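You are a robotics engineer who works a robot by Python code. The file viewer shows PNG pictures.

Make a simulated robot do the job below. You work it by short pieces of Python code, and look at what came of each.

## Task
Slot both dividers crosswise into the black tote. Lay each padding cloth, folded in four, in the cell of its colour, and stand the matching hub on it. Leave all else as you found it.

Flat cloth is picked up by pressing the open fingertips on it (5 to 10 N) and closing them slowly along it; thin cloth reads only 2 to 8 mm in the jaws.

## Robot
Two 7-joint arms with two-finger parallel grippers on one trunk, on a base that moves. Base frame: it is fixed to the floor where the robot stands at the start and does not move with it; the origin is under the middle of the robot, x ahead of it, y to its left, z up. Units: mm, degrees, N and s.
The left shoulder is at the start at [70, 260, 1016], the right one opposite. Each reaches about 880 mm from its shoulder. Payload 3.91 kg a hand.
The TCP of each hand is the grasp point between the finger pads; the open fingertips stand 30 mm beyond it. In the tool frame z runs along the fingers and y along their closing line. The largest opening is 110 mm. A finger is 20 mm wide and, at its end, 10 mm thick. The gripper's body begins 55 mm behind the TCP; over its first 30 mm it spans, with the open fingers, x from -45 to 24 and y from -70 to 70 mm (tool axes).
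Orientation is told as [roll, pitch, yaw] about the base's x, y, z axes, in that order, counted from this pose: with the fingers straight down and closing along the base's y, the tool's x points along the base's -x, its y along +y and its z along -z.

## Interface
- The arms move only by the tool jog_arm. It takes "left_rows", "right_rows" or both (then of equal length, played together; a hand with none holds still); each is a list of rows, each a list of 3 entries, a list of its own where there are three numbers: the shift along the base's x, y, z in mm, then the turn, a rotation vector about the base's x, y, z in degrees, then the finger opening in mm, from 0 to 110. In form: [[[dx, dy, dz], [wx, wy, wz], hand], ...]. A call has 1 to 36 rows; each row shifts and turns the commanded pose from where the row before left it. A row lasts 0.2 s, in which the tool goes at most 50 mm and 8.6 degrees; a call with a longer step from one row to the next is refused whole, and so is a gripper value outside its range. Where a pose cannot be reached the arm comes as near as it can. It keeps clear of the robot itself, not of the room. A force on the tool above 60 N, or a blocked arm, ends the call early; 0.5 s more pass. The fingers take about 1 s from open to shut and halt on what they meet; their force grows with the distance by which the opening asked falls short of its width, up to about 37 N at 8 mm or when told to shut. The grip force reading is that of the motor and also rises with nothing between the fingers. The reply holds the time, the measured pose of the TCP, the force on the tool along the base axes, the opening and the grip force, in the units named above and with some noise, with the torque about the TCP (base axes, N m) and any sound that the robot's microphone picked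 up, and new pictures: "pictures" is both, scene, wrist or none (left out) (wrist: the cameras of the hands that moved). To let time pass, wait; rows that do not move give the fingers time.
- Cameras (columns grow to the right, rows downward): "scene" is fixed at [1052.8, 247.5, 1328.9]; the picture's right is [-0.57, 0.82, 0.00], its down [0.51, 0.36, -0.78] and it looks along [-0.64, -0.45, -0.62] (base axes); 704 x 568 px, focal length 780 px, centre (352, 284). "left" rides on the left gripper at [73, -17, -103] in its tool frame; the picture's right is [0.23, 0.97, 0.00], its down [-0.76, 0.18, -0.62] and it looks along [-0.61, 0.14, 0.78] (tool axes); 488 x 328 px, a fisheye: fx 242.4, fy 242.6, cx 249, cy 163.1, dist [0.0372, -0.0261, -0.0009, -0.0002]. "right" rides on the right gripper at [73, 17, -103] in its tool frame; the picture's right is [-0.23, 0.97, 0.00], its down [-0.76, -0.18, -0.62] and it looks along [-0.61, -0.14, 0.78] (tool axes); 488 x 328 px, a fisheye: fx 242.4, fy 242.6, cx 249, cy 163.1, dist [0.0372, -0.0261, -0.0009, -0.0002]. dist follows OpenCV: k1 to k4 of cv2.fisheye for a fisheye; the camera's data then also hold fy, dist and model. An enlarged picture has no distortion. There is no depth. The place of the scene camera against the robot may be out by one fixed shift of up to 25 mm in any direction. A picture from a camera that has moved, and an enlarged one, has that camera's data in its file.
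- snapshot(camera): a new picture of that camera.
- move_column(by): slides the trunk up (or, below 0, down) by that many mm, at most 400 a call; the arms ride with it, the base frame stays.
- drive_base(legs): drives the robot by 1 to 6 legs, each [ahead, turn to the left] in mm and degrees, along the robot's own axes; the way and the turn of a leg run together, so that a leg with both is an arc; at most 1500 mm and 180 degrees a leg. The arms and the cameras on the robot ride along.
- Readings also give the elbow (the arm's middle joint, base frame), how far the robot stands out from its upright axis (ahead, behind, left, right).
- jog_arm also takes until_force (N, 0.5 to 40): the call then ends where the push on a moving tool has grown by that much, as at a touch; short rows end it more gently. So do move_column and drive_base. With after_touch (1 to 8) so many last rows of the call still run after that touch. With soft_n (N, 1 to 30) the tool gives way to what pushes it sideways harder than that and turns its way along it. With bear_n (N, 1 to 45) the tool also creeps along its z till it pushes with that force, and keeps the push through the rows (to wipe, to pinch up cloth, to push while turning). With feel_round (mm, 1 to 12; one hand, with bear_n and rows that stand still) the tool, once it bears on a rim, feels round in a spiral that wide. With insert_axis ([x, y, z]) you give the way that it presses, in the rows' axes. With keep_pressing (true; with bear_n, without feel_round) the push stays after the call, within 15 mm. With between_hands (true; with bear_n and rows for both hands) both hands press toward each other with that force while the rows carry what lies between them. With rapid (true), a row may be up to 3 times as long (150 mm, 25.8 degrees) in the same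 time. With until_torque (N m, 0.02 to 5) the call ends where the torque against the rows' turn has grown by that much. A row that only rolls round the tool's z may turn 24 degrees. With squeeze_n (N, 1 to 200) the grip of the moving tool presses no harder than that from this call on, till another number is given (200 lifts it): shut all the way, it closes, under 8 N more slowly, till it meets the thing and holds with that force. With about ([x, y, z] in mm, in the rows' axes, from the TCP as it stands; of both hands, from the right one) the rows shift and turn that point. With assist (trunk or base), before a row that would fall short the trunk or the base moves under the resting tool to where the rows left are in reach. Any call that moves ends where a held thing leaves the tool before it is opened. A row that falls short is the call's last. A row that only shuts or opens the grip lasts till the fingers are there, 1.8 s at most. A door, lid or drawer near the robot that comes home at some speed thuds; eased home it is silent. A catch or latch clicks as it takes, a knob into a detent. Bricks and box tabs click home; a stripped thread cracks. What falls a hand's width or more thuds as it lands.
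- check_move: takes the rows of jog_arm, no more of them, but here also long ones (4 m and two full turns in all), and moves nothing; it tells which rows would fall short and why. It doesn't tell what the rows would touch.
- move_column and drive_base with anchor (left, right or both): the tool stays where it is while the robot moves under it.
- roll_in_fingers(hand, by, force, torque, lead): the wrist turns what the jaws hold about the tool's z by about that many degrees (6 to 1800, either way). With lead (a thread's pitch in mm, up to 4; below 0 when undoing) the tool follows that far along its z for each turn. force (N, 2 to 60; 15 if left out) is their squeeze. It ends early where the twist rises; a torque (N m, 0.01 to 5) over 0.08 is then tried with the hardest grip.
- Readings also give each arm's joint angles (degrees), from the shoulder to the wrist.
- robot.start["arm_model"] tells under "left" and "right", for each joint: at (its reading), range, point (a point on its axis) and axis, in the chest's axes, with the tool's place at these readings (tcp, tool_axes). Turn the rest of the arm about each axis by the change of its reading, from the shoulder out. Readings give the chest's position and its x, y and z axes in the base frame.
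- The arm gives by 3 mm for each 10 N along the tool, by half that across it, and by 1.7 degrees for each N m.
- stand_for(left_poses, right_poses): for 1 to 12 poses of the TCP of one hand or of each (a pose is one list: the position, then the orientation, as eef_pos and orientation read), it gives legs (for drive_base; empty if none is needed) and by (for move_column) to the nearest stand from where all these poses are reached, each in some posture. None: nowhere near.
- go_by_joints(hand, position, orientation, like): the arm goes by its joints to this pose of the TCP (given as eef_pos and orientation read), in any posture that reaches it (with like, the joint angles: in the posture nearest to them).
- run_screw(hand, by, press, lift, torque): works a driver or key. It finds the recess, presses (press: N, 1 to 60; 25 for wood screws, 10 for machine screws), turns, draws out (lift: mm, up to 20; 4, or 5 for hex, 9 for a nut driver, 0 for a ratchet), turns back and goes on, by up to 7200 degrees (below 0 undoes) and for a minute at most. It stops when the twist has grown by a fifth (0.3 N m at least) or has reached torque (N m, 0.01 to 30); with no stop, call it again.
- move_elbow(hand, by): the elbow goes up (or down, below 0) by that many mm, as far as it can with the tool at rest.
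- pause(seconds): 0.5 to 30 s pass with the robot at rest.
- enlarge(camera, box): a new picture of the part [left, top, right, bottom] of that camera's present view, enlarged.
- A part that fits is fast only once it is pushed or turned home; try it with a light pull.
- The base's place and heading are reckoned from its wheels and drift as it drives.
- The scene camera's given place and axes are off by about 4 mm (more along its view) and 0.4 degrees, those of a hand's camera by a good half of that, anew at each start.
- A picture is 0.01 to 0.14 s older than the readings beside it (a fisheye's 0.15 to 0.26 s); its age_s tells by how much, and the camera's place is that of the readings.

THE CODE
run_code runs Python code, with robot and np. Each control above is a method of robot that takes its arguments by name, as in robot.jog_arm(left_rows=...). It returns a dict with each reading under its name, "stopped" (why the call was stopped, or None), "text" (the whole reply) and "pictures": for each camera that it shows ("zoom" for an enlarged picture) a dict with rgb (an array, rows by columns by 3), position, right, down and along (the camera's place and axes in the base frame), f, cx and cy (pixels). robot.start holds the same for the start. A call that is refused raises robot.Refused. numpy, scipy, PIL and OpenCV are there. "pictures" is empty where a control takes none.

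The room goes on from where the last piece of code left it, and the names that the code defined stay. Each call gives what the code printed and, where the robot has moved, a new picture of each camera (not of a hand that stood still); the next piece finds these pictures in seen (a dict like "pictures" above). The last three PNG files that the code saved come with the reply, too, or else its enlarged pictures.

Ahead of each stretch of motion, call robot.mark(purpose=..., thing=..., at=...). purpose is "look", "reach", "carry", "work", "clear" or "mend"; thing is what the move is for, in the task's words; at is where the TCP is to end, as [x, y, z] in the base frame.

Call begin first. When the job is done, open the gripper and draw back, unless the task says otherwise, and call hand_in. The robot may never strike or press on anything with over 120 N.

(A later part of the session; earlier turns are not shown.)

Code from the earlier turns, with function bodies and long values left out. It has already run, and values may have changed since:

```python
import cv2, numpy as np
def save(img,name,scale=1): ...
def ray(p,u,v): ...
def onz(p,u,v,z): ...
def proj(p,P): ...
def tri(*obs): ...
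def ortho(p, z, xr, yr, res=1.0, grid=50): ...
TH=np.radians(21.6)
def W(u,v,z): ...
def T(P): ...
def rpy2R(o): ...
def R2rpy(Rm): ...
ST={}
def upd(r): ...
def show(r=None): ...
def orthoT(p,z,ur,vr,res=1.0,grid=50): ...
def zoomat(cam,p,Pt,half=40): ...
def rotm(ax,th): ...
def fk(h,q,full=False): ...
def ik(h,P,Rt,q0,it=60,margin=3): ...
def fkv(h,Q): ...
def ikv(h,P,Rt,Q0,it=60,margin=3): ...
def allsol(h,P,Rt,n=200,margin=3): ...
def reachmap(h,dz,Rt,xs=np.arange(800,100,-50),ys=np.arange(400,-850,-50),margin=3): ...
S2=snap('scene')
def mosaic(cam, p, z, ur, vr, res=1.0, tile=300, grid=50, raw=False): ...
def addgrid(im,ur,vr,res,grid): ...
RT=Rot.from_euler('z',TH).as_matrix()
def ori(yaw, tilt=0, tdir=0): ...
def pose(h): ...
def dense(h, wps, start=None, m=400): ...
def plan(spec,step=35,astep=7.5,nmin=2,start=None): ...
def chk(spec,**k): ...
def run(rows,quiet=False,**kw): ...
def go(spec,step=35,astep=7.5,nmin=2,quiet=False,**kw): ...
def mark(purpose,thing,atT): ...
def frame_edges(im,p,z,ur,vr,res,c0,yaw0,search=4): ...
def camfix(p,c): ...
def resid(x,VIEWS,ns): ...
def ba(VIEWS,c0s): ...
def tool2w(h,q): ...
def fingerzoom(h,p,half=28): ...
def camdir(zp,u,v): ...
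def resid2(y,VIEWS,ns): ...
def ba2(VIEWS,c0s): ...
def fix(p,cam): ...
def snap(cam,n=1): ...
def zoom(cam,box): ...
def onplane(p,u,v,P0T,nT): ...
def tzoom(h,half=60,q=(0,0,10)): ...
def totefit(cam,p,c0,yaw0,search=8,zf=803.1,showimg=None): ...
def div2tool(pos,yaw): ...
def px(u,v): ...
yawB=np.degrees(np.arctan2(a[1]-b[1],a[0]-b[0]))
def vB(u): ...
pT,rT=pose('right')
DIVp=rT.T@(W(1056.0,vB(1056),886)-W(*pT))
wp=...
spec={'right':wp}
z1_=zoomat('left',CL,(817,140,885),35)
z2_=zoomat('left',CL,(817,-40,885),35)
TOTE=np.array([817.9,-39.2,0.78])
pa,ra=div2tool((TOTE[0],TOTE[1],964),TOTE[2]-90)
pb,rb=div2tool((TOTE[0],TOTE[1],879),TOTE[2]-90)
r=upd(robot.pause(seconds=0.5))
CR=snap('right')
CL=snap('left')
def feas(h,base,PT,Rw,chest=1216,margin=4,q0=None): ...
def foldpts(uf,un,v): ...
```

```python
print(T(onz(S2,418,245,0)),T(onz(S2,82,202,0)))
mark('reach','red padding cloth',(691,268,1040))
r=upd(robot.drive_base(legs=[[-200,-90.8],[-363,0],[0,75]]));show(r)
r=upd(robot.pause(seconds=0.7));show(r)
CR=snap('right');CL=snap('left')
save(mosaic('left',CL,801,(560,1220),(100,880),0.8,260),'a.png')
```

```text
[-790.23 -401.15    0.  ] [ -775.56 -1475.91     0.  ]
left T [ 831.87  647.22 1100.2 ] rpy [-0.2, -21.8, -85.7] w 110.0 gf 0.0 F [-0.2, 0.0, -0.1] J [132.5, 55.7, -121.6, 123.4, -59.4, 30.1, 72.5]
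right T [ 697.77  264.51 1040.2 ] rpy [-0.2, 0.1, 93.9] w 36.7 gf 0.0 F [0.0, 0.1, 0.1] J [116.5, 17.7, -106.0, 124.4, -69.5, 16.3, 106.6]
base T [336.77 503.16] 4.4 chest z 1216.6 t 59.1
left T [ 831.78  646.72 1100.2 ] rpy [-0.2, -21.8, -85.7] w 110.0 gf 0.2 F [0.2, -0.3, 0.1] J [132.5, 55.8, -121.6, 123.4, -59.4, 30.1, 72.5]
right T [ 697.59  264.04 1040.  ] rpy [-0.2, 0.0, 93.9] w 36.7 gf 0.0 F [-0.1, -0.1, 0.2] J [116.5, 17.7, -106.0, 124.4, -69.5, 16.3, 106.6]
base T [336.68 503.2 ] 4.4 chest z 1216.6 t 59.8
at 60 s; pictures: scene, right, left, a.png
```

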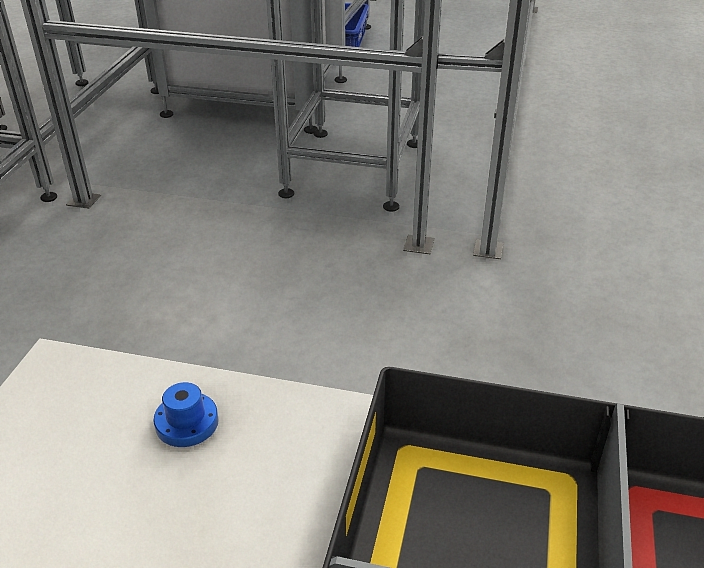

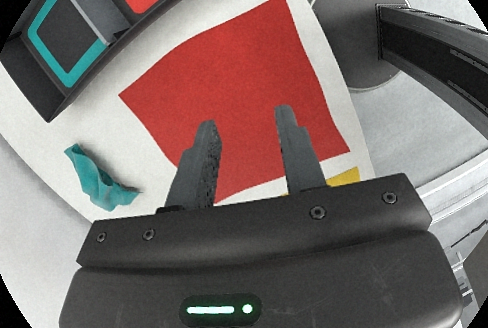

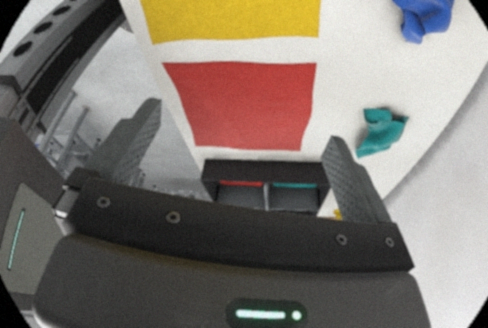

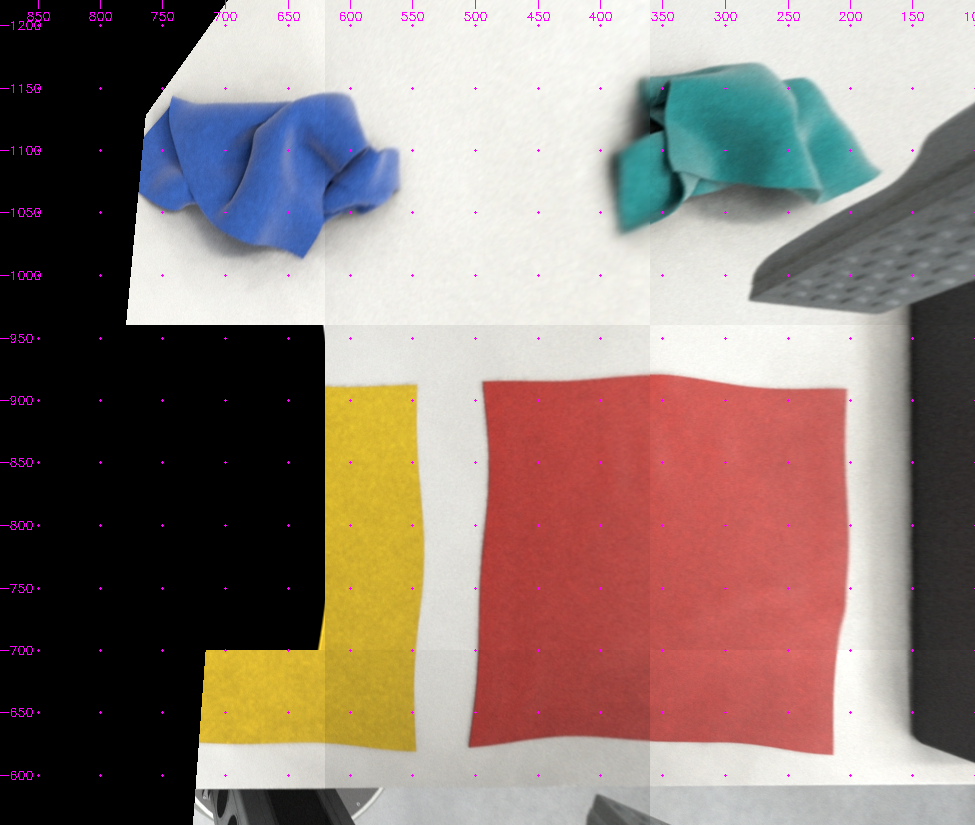

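```python
def cmask(im,col):
    hsv=cv2.cvtColor(np.ascontiguousarray(im),cv2.COLOR_RGB2HSV);h,s,v=[hsv[...,i].astype(int) for i in range(3)]
    hm={'red':(h<9)|(h>170),'yellow':(h>17)&(h<35),'teal':(h>78)&(h<98),'blue':(h>103)&(h<122)}[col]
    return hm&(s>70)&(v>35)
m=mosaic('right',CR,802,(580,960),(160,540),0.5,190,raw=True);save(addgrid(m,(580,960),(160,540),0.5,50),'a.png')
for nm,uv in dict(FR=(119,95),NR=(285,0),NL=(350,153)).items(): print(nm,T(onz(CR,*uv,802)))
spec={'right':[((895,218,870),ori(90),36),((895,218,831),None,36),((860,219,900),None,0),((765,222,960),None,0),((670,226,900),None,0),((620,228,836),None,0),((605,228,900),None,20)],
      'left':[((901,478,870),ori(-90),36),((901,478,831),None,36),((866,480,900),None,0),((770,484,960),None,0),((675,488,900),None,0),((626,490,836),None,0),((610,490,900),None,20)]}
chk(spec)
```

```text
FR [908.41 204.43 802.  ]
NR [619.45 224.01 802.  ]
NL [625.65 507.26 802.  ]
23 rows: every row is in reach
at 60 s; pictures: scene, a.png
```

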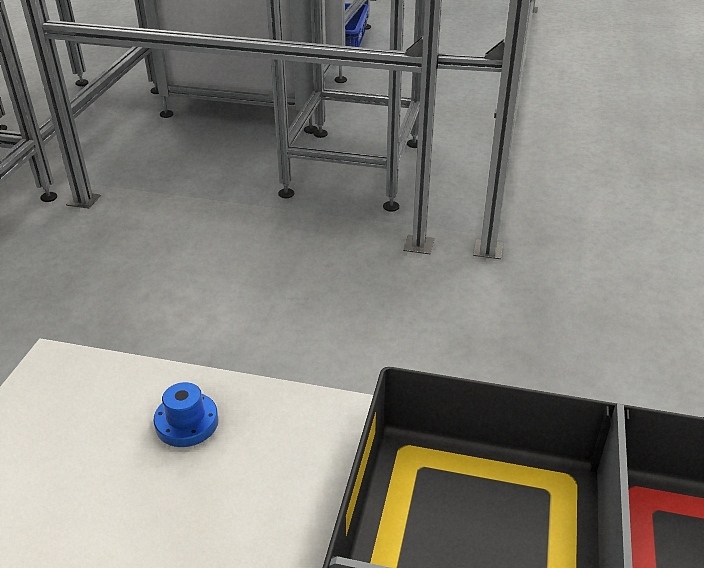

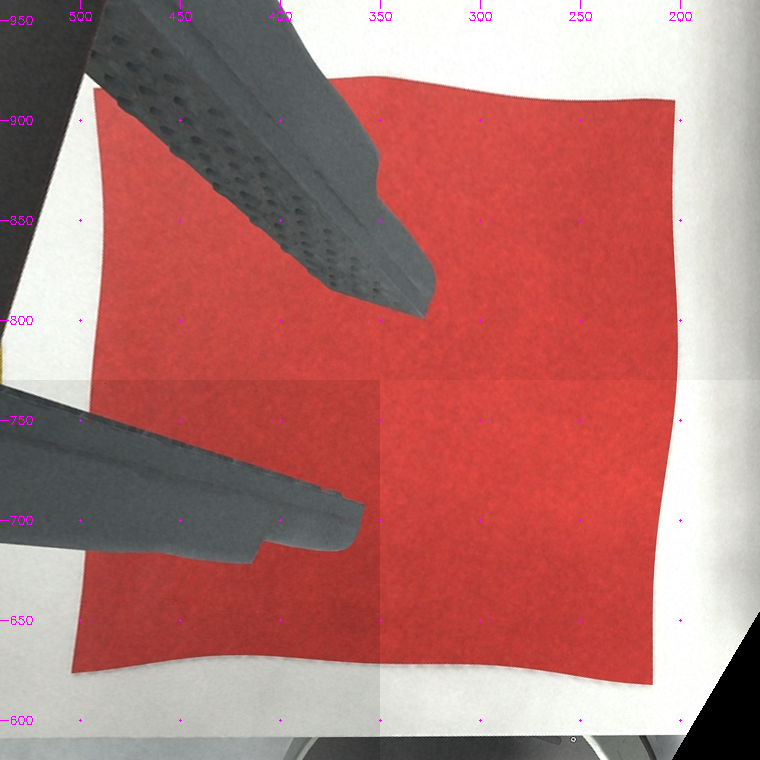

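```python
gR=np.array([884.5,220,835.]);gL=np.array([889.5,476.5,835.])
mark('reach','red padding cloth',gR)
r=go({'right':[(gR+[-15,0,70],ori(91),40),(gR,None,40)],'left':[(gL+[-8,15,70],ori(-89),40),(gL,None,40)]},step=38)
def still(n,w,hands=('left','right')):
    ws=[w]*n if np.isscalar(w) else w
    return {h+'_rows':[[[0,0,0],[0,0,0],float(x)] for x in ws] for h in hands}
r=run(still(5,40),bear_n=7)
def both(half=80,name='a.png',q=(0,0,10),sc=1.4):
    a=tzoom('left',half,q);b=tzoom('right',half,q);save(np.hstack([a['rgb'],b['rgb']]),name,sc);return a,b
both()
```

```text
left T [889.24 476.73 834.6 ] rpy [0.1, 0.1, -67.6] w 40.6 gf 0.1 F [0.4, 0.1, 0.4] J [95.7, 11.5, -128.2, 89.3, -53.1, 6.0, 95.8]
right T [884.3  219.48 834.8 ] rpy [0.1, 0.2, 112.7] w 39.5 gf 0.1 F [-0.1, -0.2, 0.2] J [91.7, 1.6, -126.9, 63.6, -57.0, 16.9, 48.2]
base T [336.77 503.16] 4.4 chest z 1218.9 t 62.0
left T [888.81 476.46 831.5 ] rpy [0.1, 0.0, -67.6] w 40.6 gf 0.0 F [0.3, 0.7, 8.2] J [95.2, 11.4, -128.2, 88.8, -52.9, 5.8, 95.5]
right T [884.48 220.49 831.4 ] rpy [-0.1, 0.3, 112.7] w 39.5 gf 0.1 F [1.0, -0.5, 6.9] J [91.1, 1.3, -127.0, 62.9, -56.8, 16.8, 47.9]
base T [336.77 503.16] 4.4 chest z 1219.0 t 63.2
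at 63 s; pictures: scene, right, left, a.png
```

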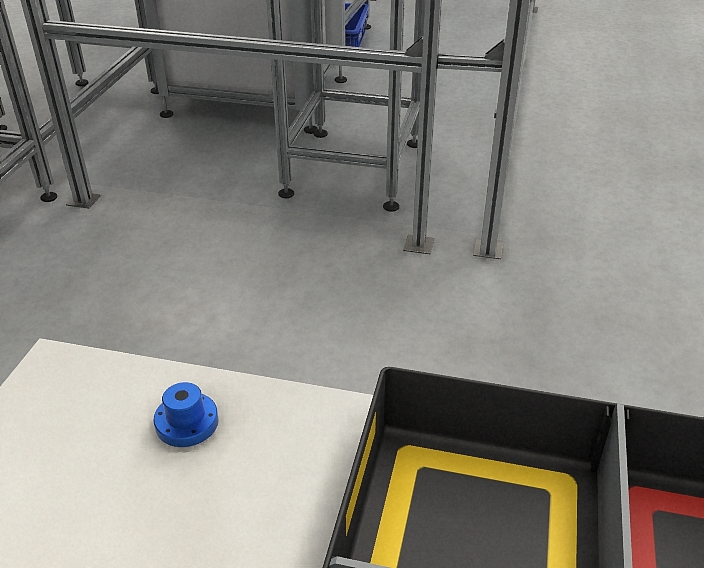

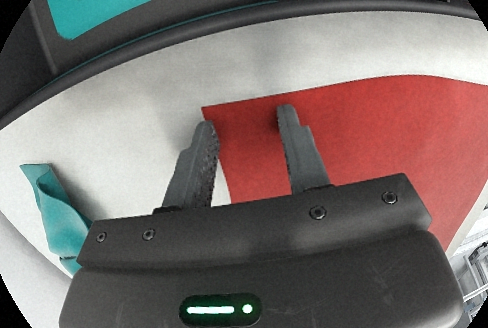

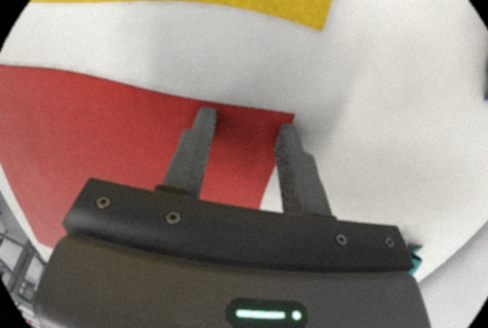

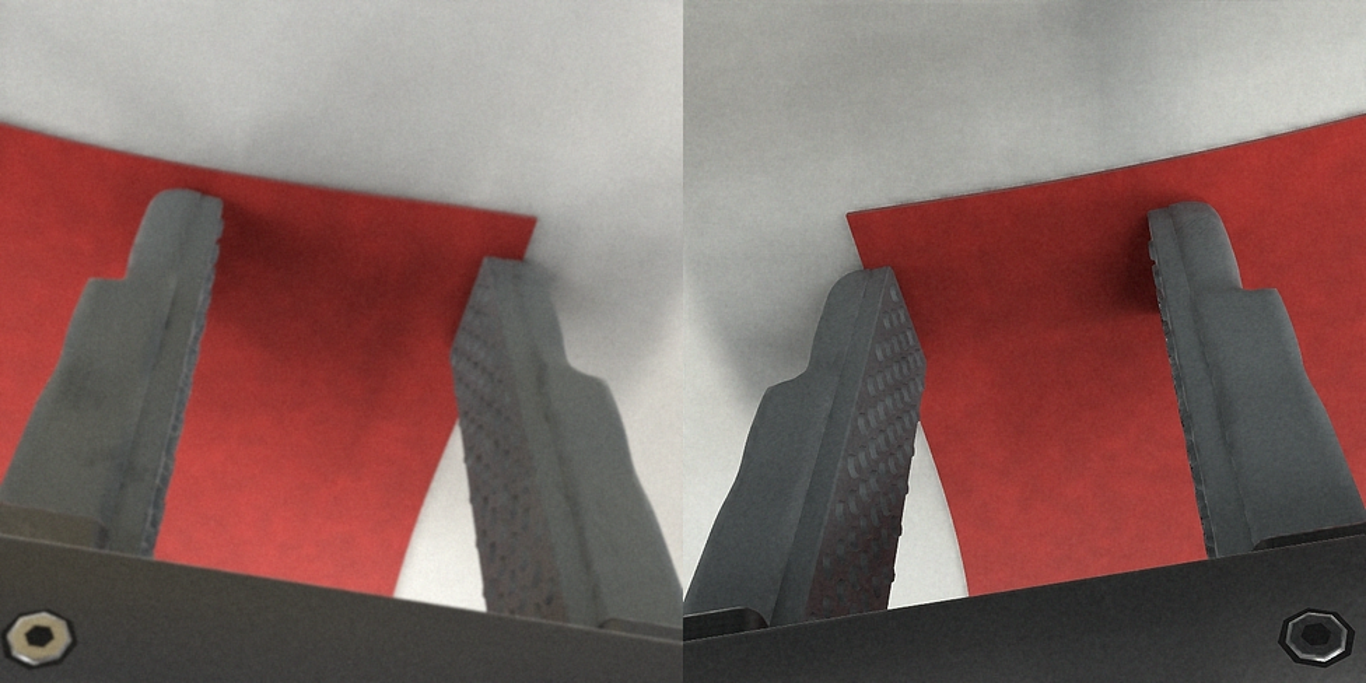

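```python
mark('work','red padding cloth',gR)
r=run(still(0,[36,32,28,24,20,16,12,8,4,0,0,0]),bear_n=7)
both(70)
```

```text
left T [888.63 476.   831.6 ] rpy [0.4, -0.3, -67.2] w 2.3 gf 37.2 F [0.8, -0.4, 6.6] J [95.1, 11.7, -127.9, 89.1, -52.9, 5.2, 96.0]
right T [883.75 220.56 831.4 ] rpy [-0.3, 0.2, 112.6] w 2.3 gf 37.3 F [-0.5, -0.5, 6.5] J [91.1, 1.6, -126.6, 63.4, -56.9, 16.2, 48.1]
base T [336.77 503.16] 4.4 chest z 1218.8 t 68.2
at 68 s; pictures: scene, right, left, a.png
```

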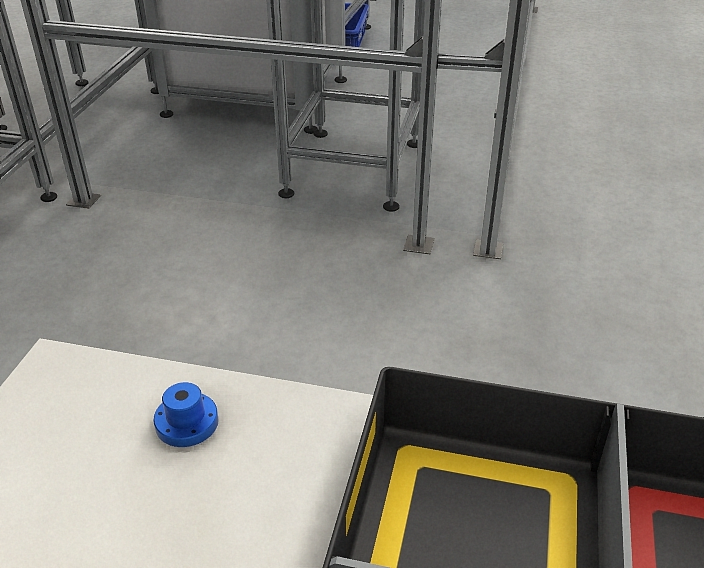

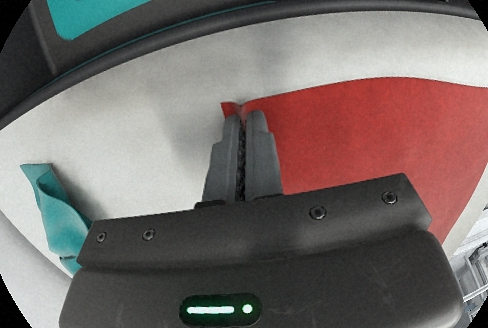

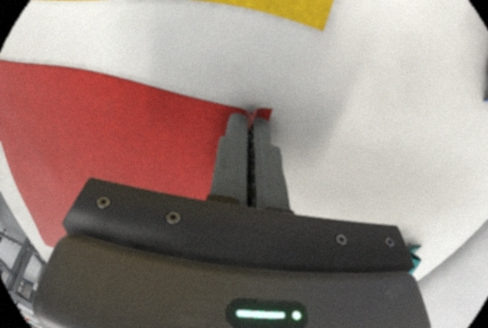

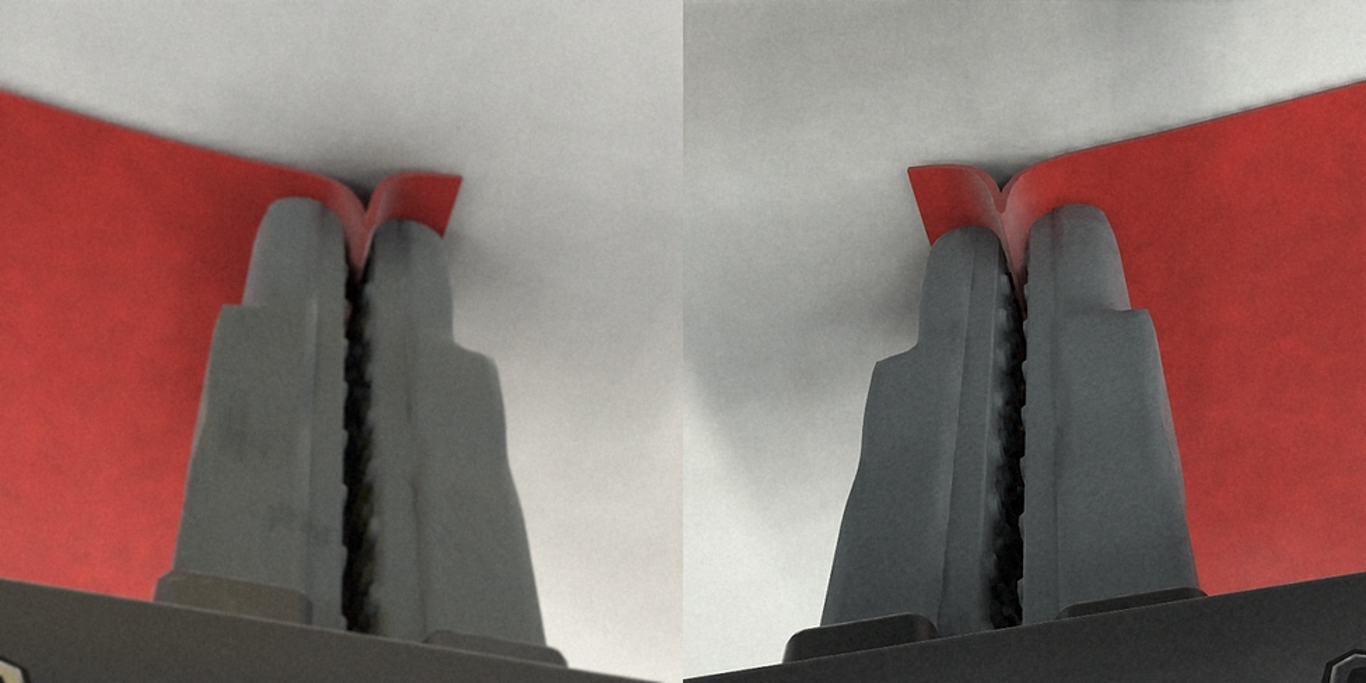

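```python
mark('work','red padding cloth',(686,229,838))
r=go({'right':[((872,221,865),None,0),((830,223,912),None,0),((775,225,932),None,0)],'left':[((877,477,865),None,0),((835,478.5,912),None,0),((780,480.5,932),None,0)]},step=18)
CR=snap('right');CL=snap('left')
save(zoom('right',[120,0,488,260])['rgb'],'a.png',2);save(zoom('left',[0,0,368,260])['rgb'],'b.png',2)
```

```text
left T [780.63 481.12 928.9 ] rpy [0.2, -0.2, -67.2] w 2.3 gf 36.5 F [0.4, -0.5, 0.2] J [106.6, 13.4, -118.9, 118.7, -60.7, 2.5, 120.2]
right T [776.53 224.93 928.4 ] rpy [-0.2, 0.2, 112.6] w 2.3 gf 36.9 F [-0.1, 0.3, 0.0] J [103.8, 15.7, -117.2, 103.3, -64.5, 7.5, 67.9]
base T [336.77 503.16] 4.4 chest z 1215.9 t 70.5
at 71 s; pictures: scene, right, left, a.png, b.png
```

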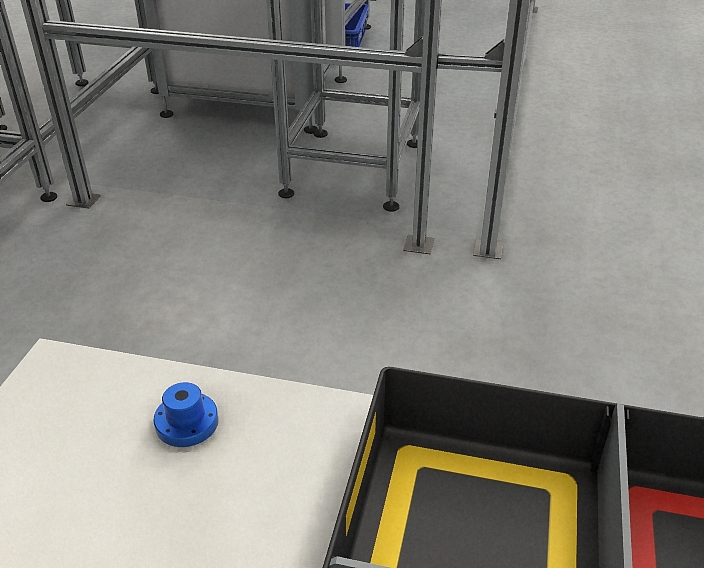

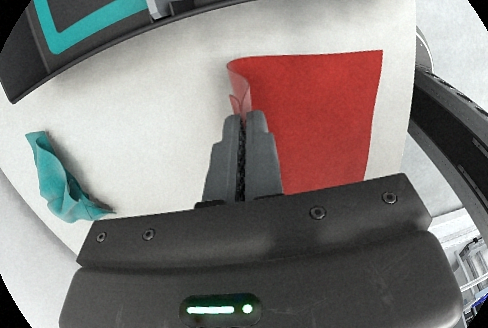

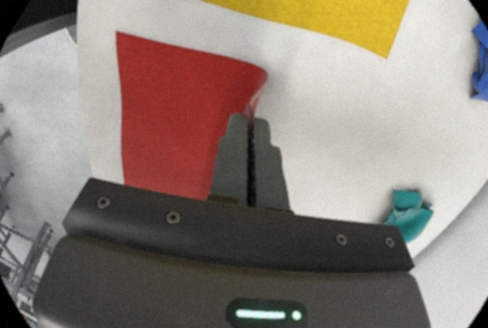

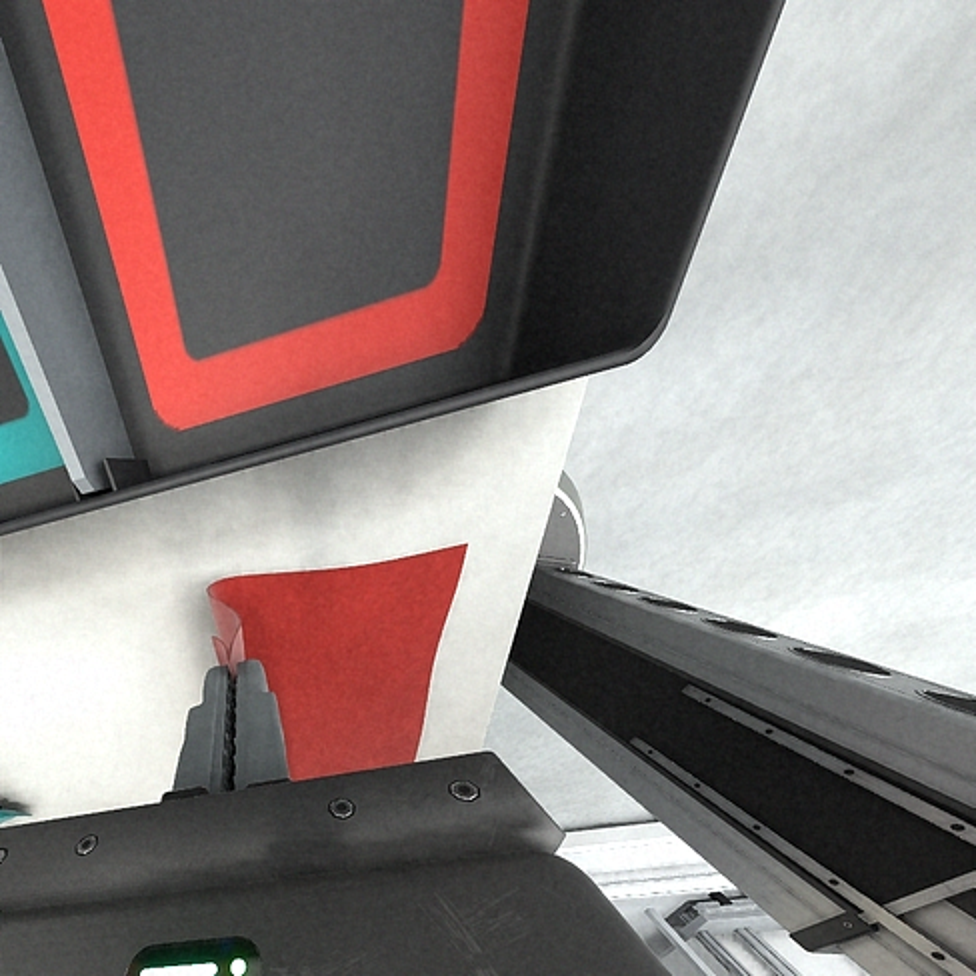

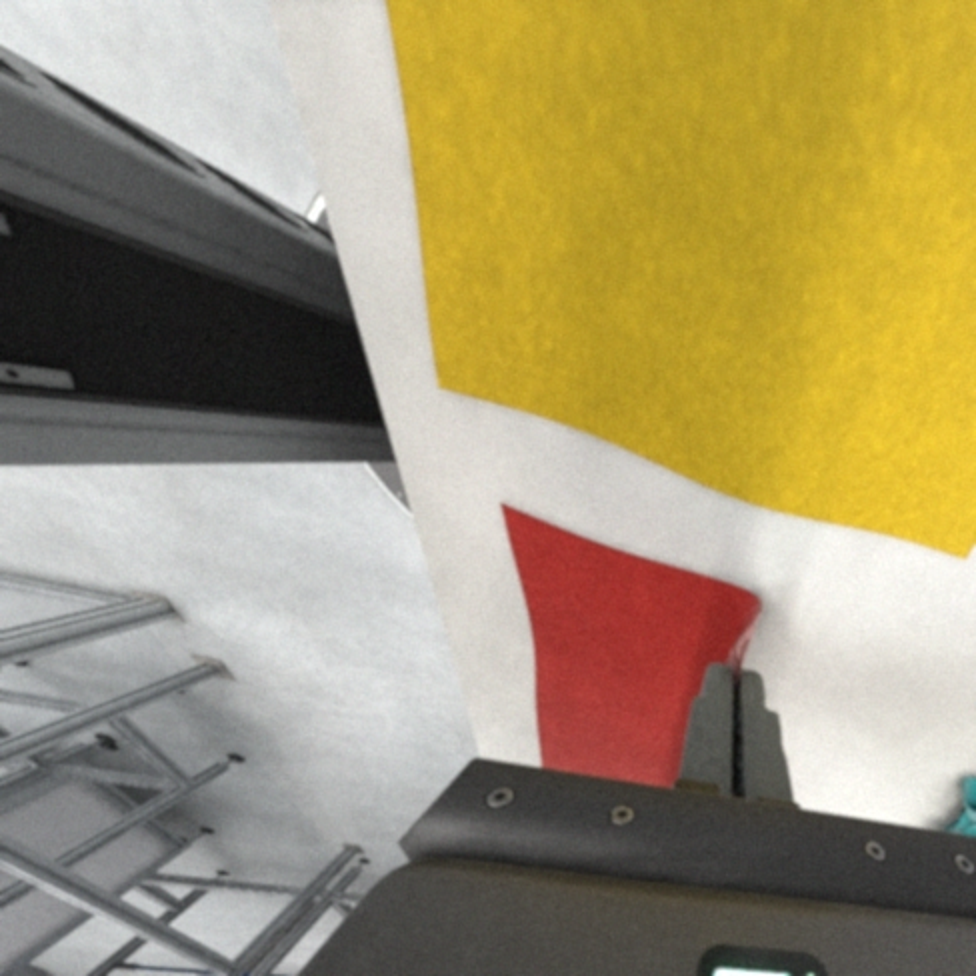

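```python
print('NR',T(onz(CR,383,50,801.5)),'NL',T(onz(CL,116,31,801.5)))
_=both(50,q=(0,0,45))
```

```text
NR [635.63 215.11 801.5 ] NL [641.33 506.72 801.5 ]
at 71 s; pictures: a.png
```

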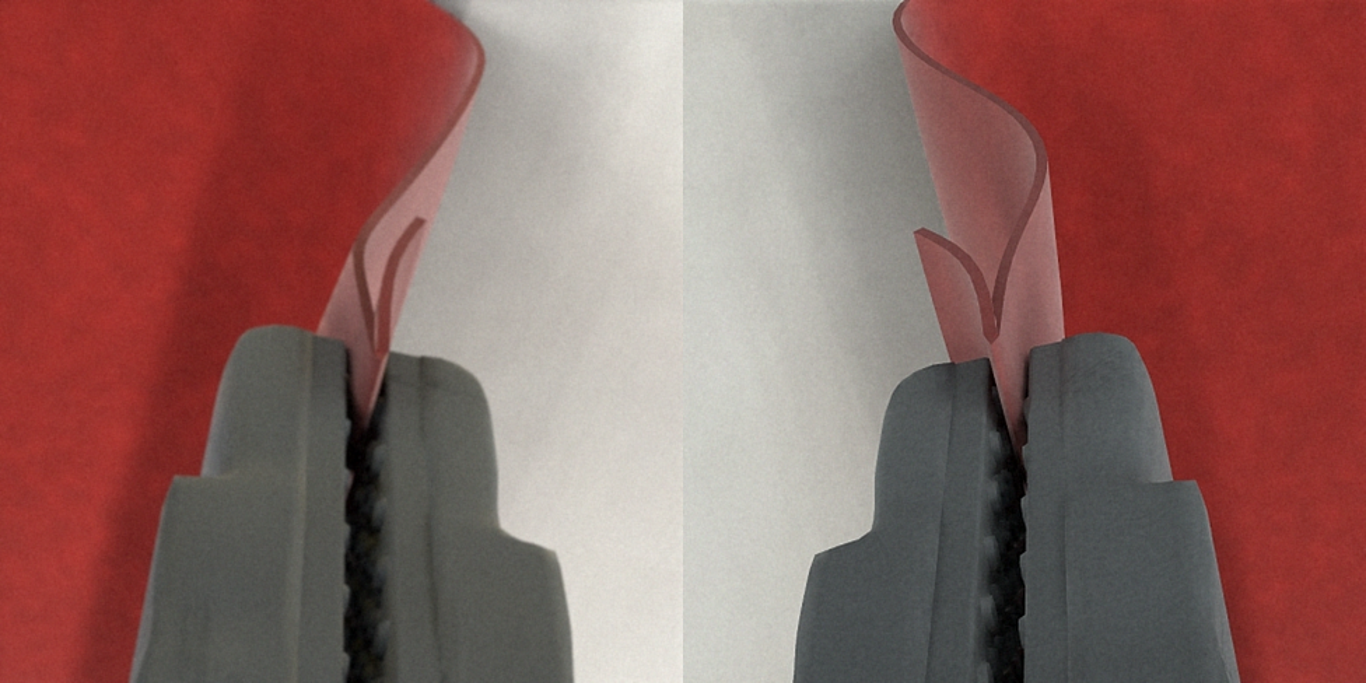

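```python
mark('work','red padding cloth',(676,232,840))
r=go({'right':[((725,229,905),None,0),((690,231.5,865),None,0),((676,232.5,840),None,0)],'left':[((730,485,905),None,0),((695,488,865),None,0),((681,489,840),None,0)]},step=16)
_=both(75,q=(0,0,30))
```

```text
left T [680.47 488.94 839.7 ] rpy [0.3, -0.2, -67.2] w 2.3 gf 36.2 F [-0.1, -0.8, 1.7] J [93.2, 4.0, -123.3, 127.1, -60.8, -16.9, 136.2]
right T [675.03 232.32 841.8 ] rpy [-0.2, 0.1, 112.7] w 2.3 gf 37.0 F [-0.3, 0.7, 4.8] J [93.4, 18.5, -121.6, 119.6, -61.4, -11.8, 78.9]
base T [336.77 503.16] 4.4 chest z 1217.3 t 73.0
at 73 s; pictures: scene, right, left, a.png
```

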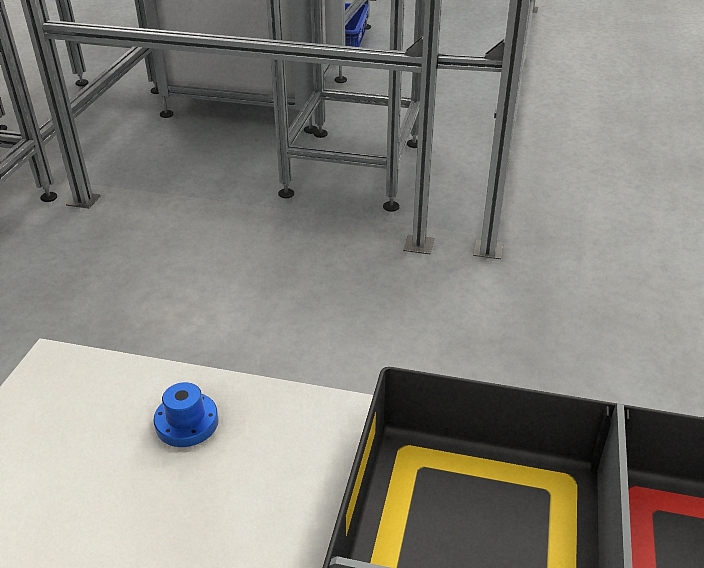

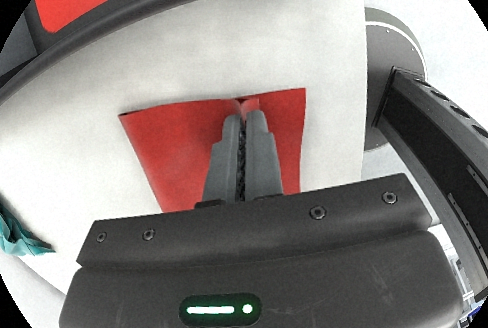

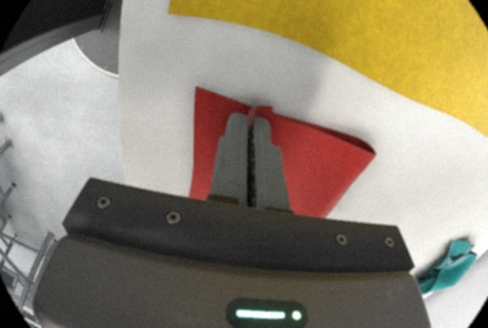

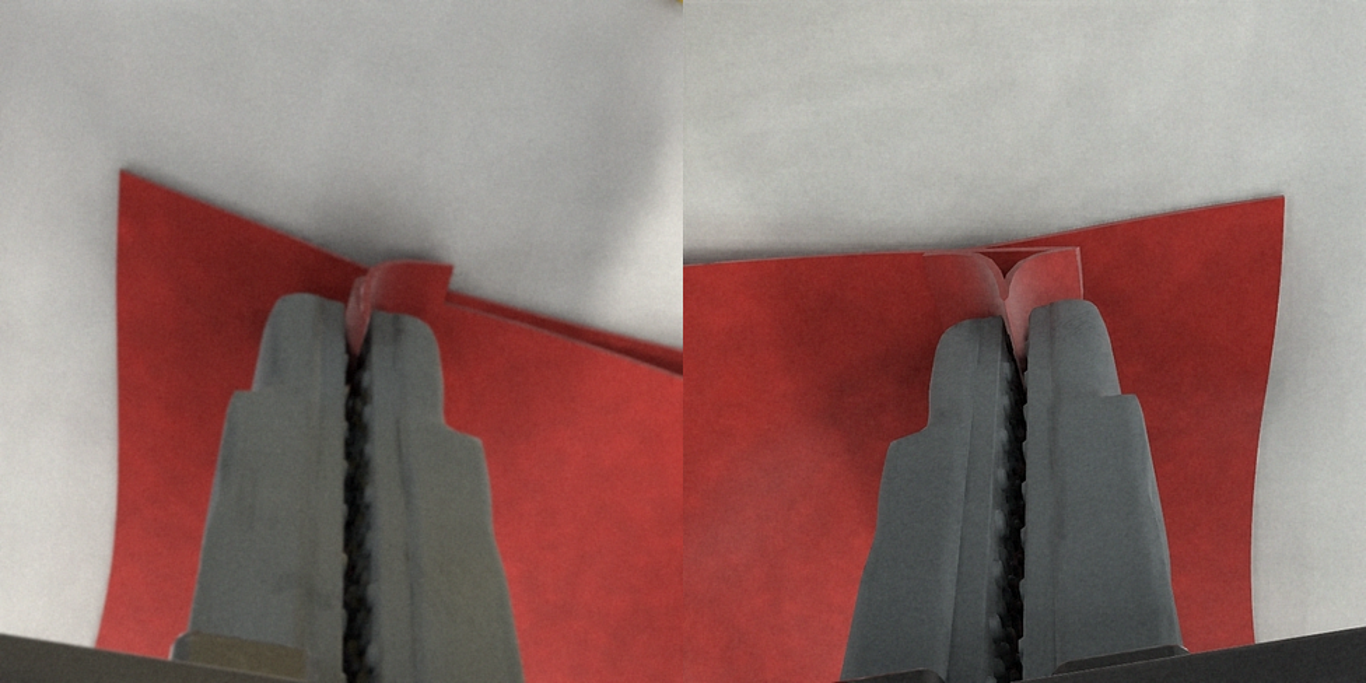

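```python
a,b=both(24,q=(14,0,35))
CR=snap('right');CL=snap('left')
print('fold R',T(onz(CR,119,115,806)),'NR',T(onz(CR,306,88,801.5)),'fold L',T(onz(CL,375,152,806)),'NL',T(onz(CL,196,87,801.5)))
save(np.hstack([zoomat('left',CL,(760,500,805),45)['rgb'],zoomat('right',CR,(750,212,805),50)['rgb']]),'b.png',1.4)
```

```text
fold R [761.15 206.65 806.  ] NR [634.03 218.39 801.5 ] fold L [779.56 493.74 806.  ] NL [643.48 506.12 801.5 ]
at 73 s; pictures: a.png, b.png
```

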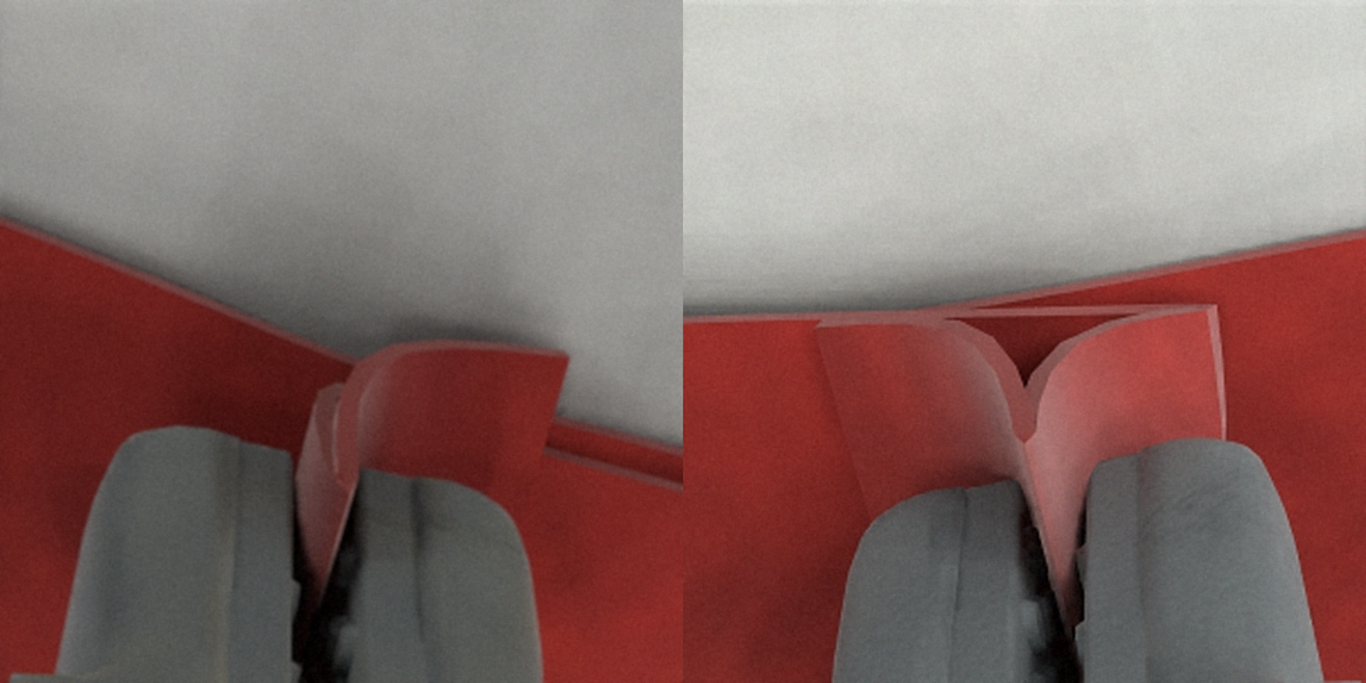

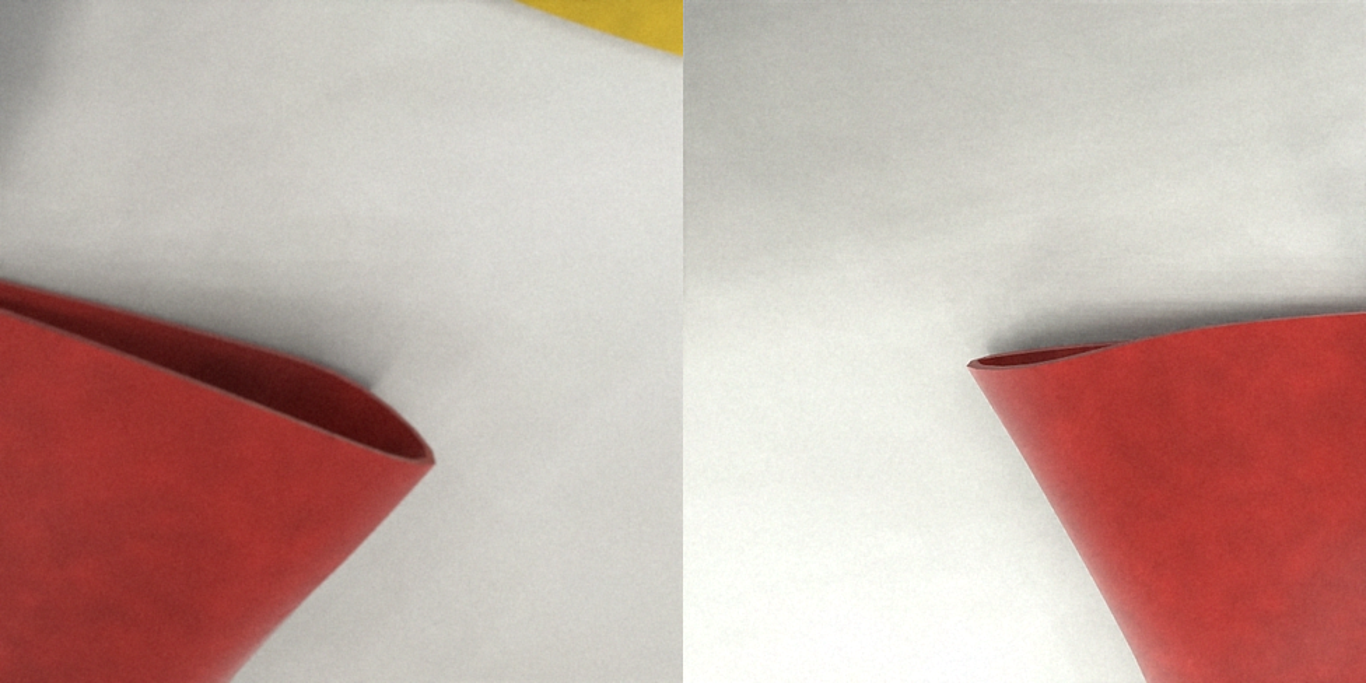

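```python
mark('mend','red padding cloth',(752,228,915))
r=go({'right':[((700,231,885),None,0),((752,228,915),None,0)],'left':[((705,487.5,885),None,0),((755,484.5,915),None,0)]},step=18)
r=upd(robot.pause(seconds=0.5))
_=both(70,q=(0,0,55))
CR=snap('right');CL=snap('left')
```

```text
left T [755.59 484.15 915.5 ] rpy [0.2, -0.2, -67.2] w 2.3 gf 37.3 F [0.2, -0.7, 0.0] J [104.7, 12.1, -119.0, 122.5, -60.6, -1.3, 124.9]
right T [751.64 227.8  912.2 ] rpy [-0.1, 0.0, 112.6] w 2.3 gf 36.4 F [-0.2, 0.4, 0.3] J [102.2, 16.9, -117.6, 108.5, -63.7, 3.6, 71.4]
base T [336.77 503.16] 4.4 chest z 1216.2 t 75.6
at 76 s; pictures: scene, right, left, a.png
```

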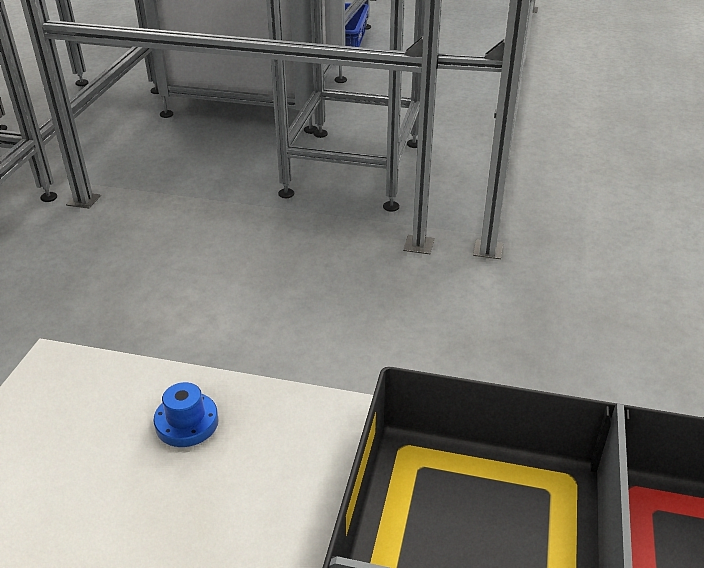

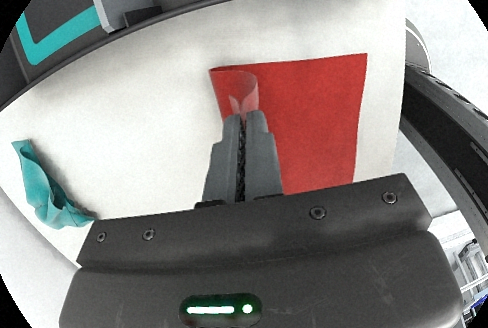

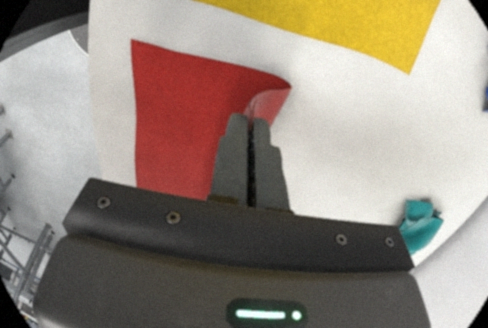

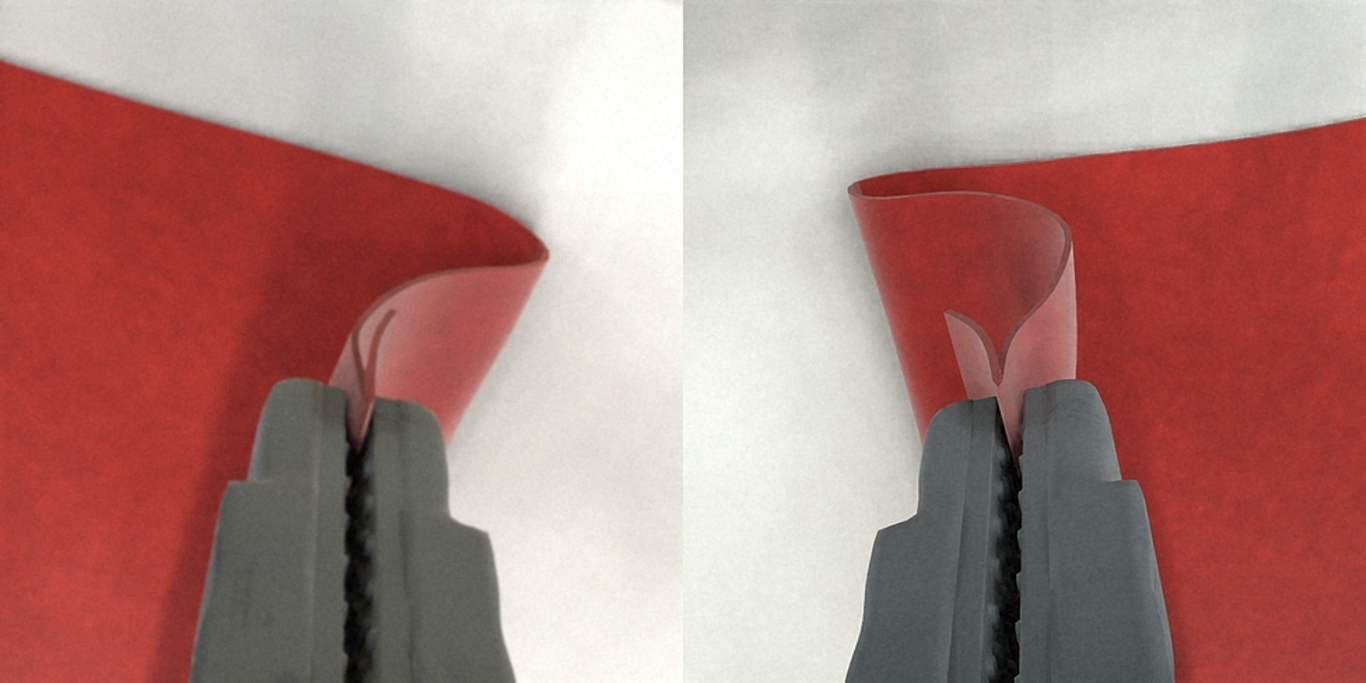

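```python
a,b=_
print('NR',T(onz(CR,367,54,801.5)),'NL',T(onz(CL,132,39,801.5)))
for u,v in((1360,120),(1000,163),(880,174),(850,190),(900,196),(960,193),(1020,199),(1060,222),(1068,255),(1050,300),(1020,330),(1000,370),(948,315)):
    print((u,v),'z801',T(onz(b,(u-683)/1.4,v/1.4,801.5)),'pl',onplane(b,(u-683)/1.4,v/1.4,(0,210,0),[0,1,0]))
for u,v in((2,60),(300,147),(470,198),(520,222),(548,255),(500,267),(440,274),(385,297),(355,335),(372,395),(392,313)):
    print((u,v),'z801',T(onz(a,u/1.4,v/1.4,801.5)),'pl',onplane(a,u/1.4,v/1.4,(0,498,0),[0,1,0]))
```

```text
NR [636.82 216.89 801.5 ] NL [640.89 506.61 801.5 ]
(1360, 120) z801 [685.43 216.54 801.5 ] pl [690.5  210.   823.75]
(1000, 163) z801 [753.9 210.1 801.5] pl [753.87 210.   801.86]
(880, 174) z801 [777.32 207.27 801.5 ] pl [779.5  210.   790.62]
(850, 190) z801 [784.01 208.96 801.5 ] pl [784.94 210.   797.49]
(900, 196) z801 [774.68 212.1  801.5 ] pl [773.24 210.   809.17]
(960, 193) z801 [762.91 213.98 801.5 ] pl [761.03 210.   815.6 ]
(1020, 199) z801 [751.56 217.54 801.5 ] pl [749.53 210.   826.75]
(1060, 222) z801 [744.67 223.59 801.5 ] pl [742.67 210.   843.06]
(1068, 255) z801 [744.35 230.47 801.5 ] pl [741.68 210.   858.51]
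(1050, 300) z801 [749.84 239.05 801.5 ] pl [744.57 210.   874.31]
(1020, 330) z801 [757.44 244.25 801.5 ] pl [748.72 210.   882.42]
(1000, 370) z801 [763.74 252.4  801.5 ] pl [751.13 210.   893.42]
(948, 315) z801 [771.69 237.84 801.5 ] pl [759.36 210.   872.27]
(2, 60) z801 [685.53 501.02 801.5 ] pl [682.96 498.   790.58]
(300, 147) z801 [742.72 499.84 801.5 ] pl [742.9  498.   794.97]
(470, 198) z801 [778.05 498.85 801.5 ] pl [778.62 498.   798.52]
(520, 222) z801 [789.49 496.83 801.5 ] pl [788.53 498.   805.45]
(548, 255) z801 [797.53 491.83 801.5 ] pl [792.09 498.   820.88]
(500, 267) z801 [788.7 486.9 801.5] pl [780.89 498.   834.05]
(440, 274) z801 [776.96 482.3  801.5 ] pl [768.91 498.   844.83]
(385, 297) z801 [767.1  474.53 801.5 ] pl [758.83 498.   860.46]
(355, 335) z801 [763.1  464.53 801.5 ] pl [753.91 498.   876.85]
(372, 395) z801 [770.54 451.39 801.5 ] pl [756.12 498.   893.84]
(392, 313) z801 [769.54 471.43 801.5 ] pl [759.78 498.   865.92]
at 76 s; pictures: none, as the robot has not moved
```

```python
mark('work','red padding cloth',(703,231,848))
r=go({'right':[((722,230,885),None,0),((703,231.5,849),None,0)],'left':[((718,486.5,885),None,0),((693,488,846),None,0)]},step=16)
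r=upd(robot.pause(seconds=0.5))
a,b=both(90,q=(0,0,40))
CR=snap('right');CL=snap('left')
```

```text
left T [692.43 488.72 845.6 ] rpy [0.2, -0.3, -67.2] w 2.3 gf 37.6 F [0.6, -1.1, 0.3] J [94.8, 5.3, -123.1, 126.5, -60.1, -15.0, 134.2]
right T [703.35 231.86 849.2 ] rpy [-0.1, 0.0, 112.6] w 2.3 gf 37.0 F [-0.4, 0.7, 0.4] J [94.5, 17.9, -120.2, 114.6, -61.8, -7.7, 75.4]
base T [336.77 503.16] 4.4 chest z 1215.4 t 77.7
at 78 s; pictures: scene, right, left, a.png
```

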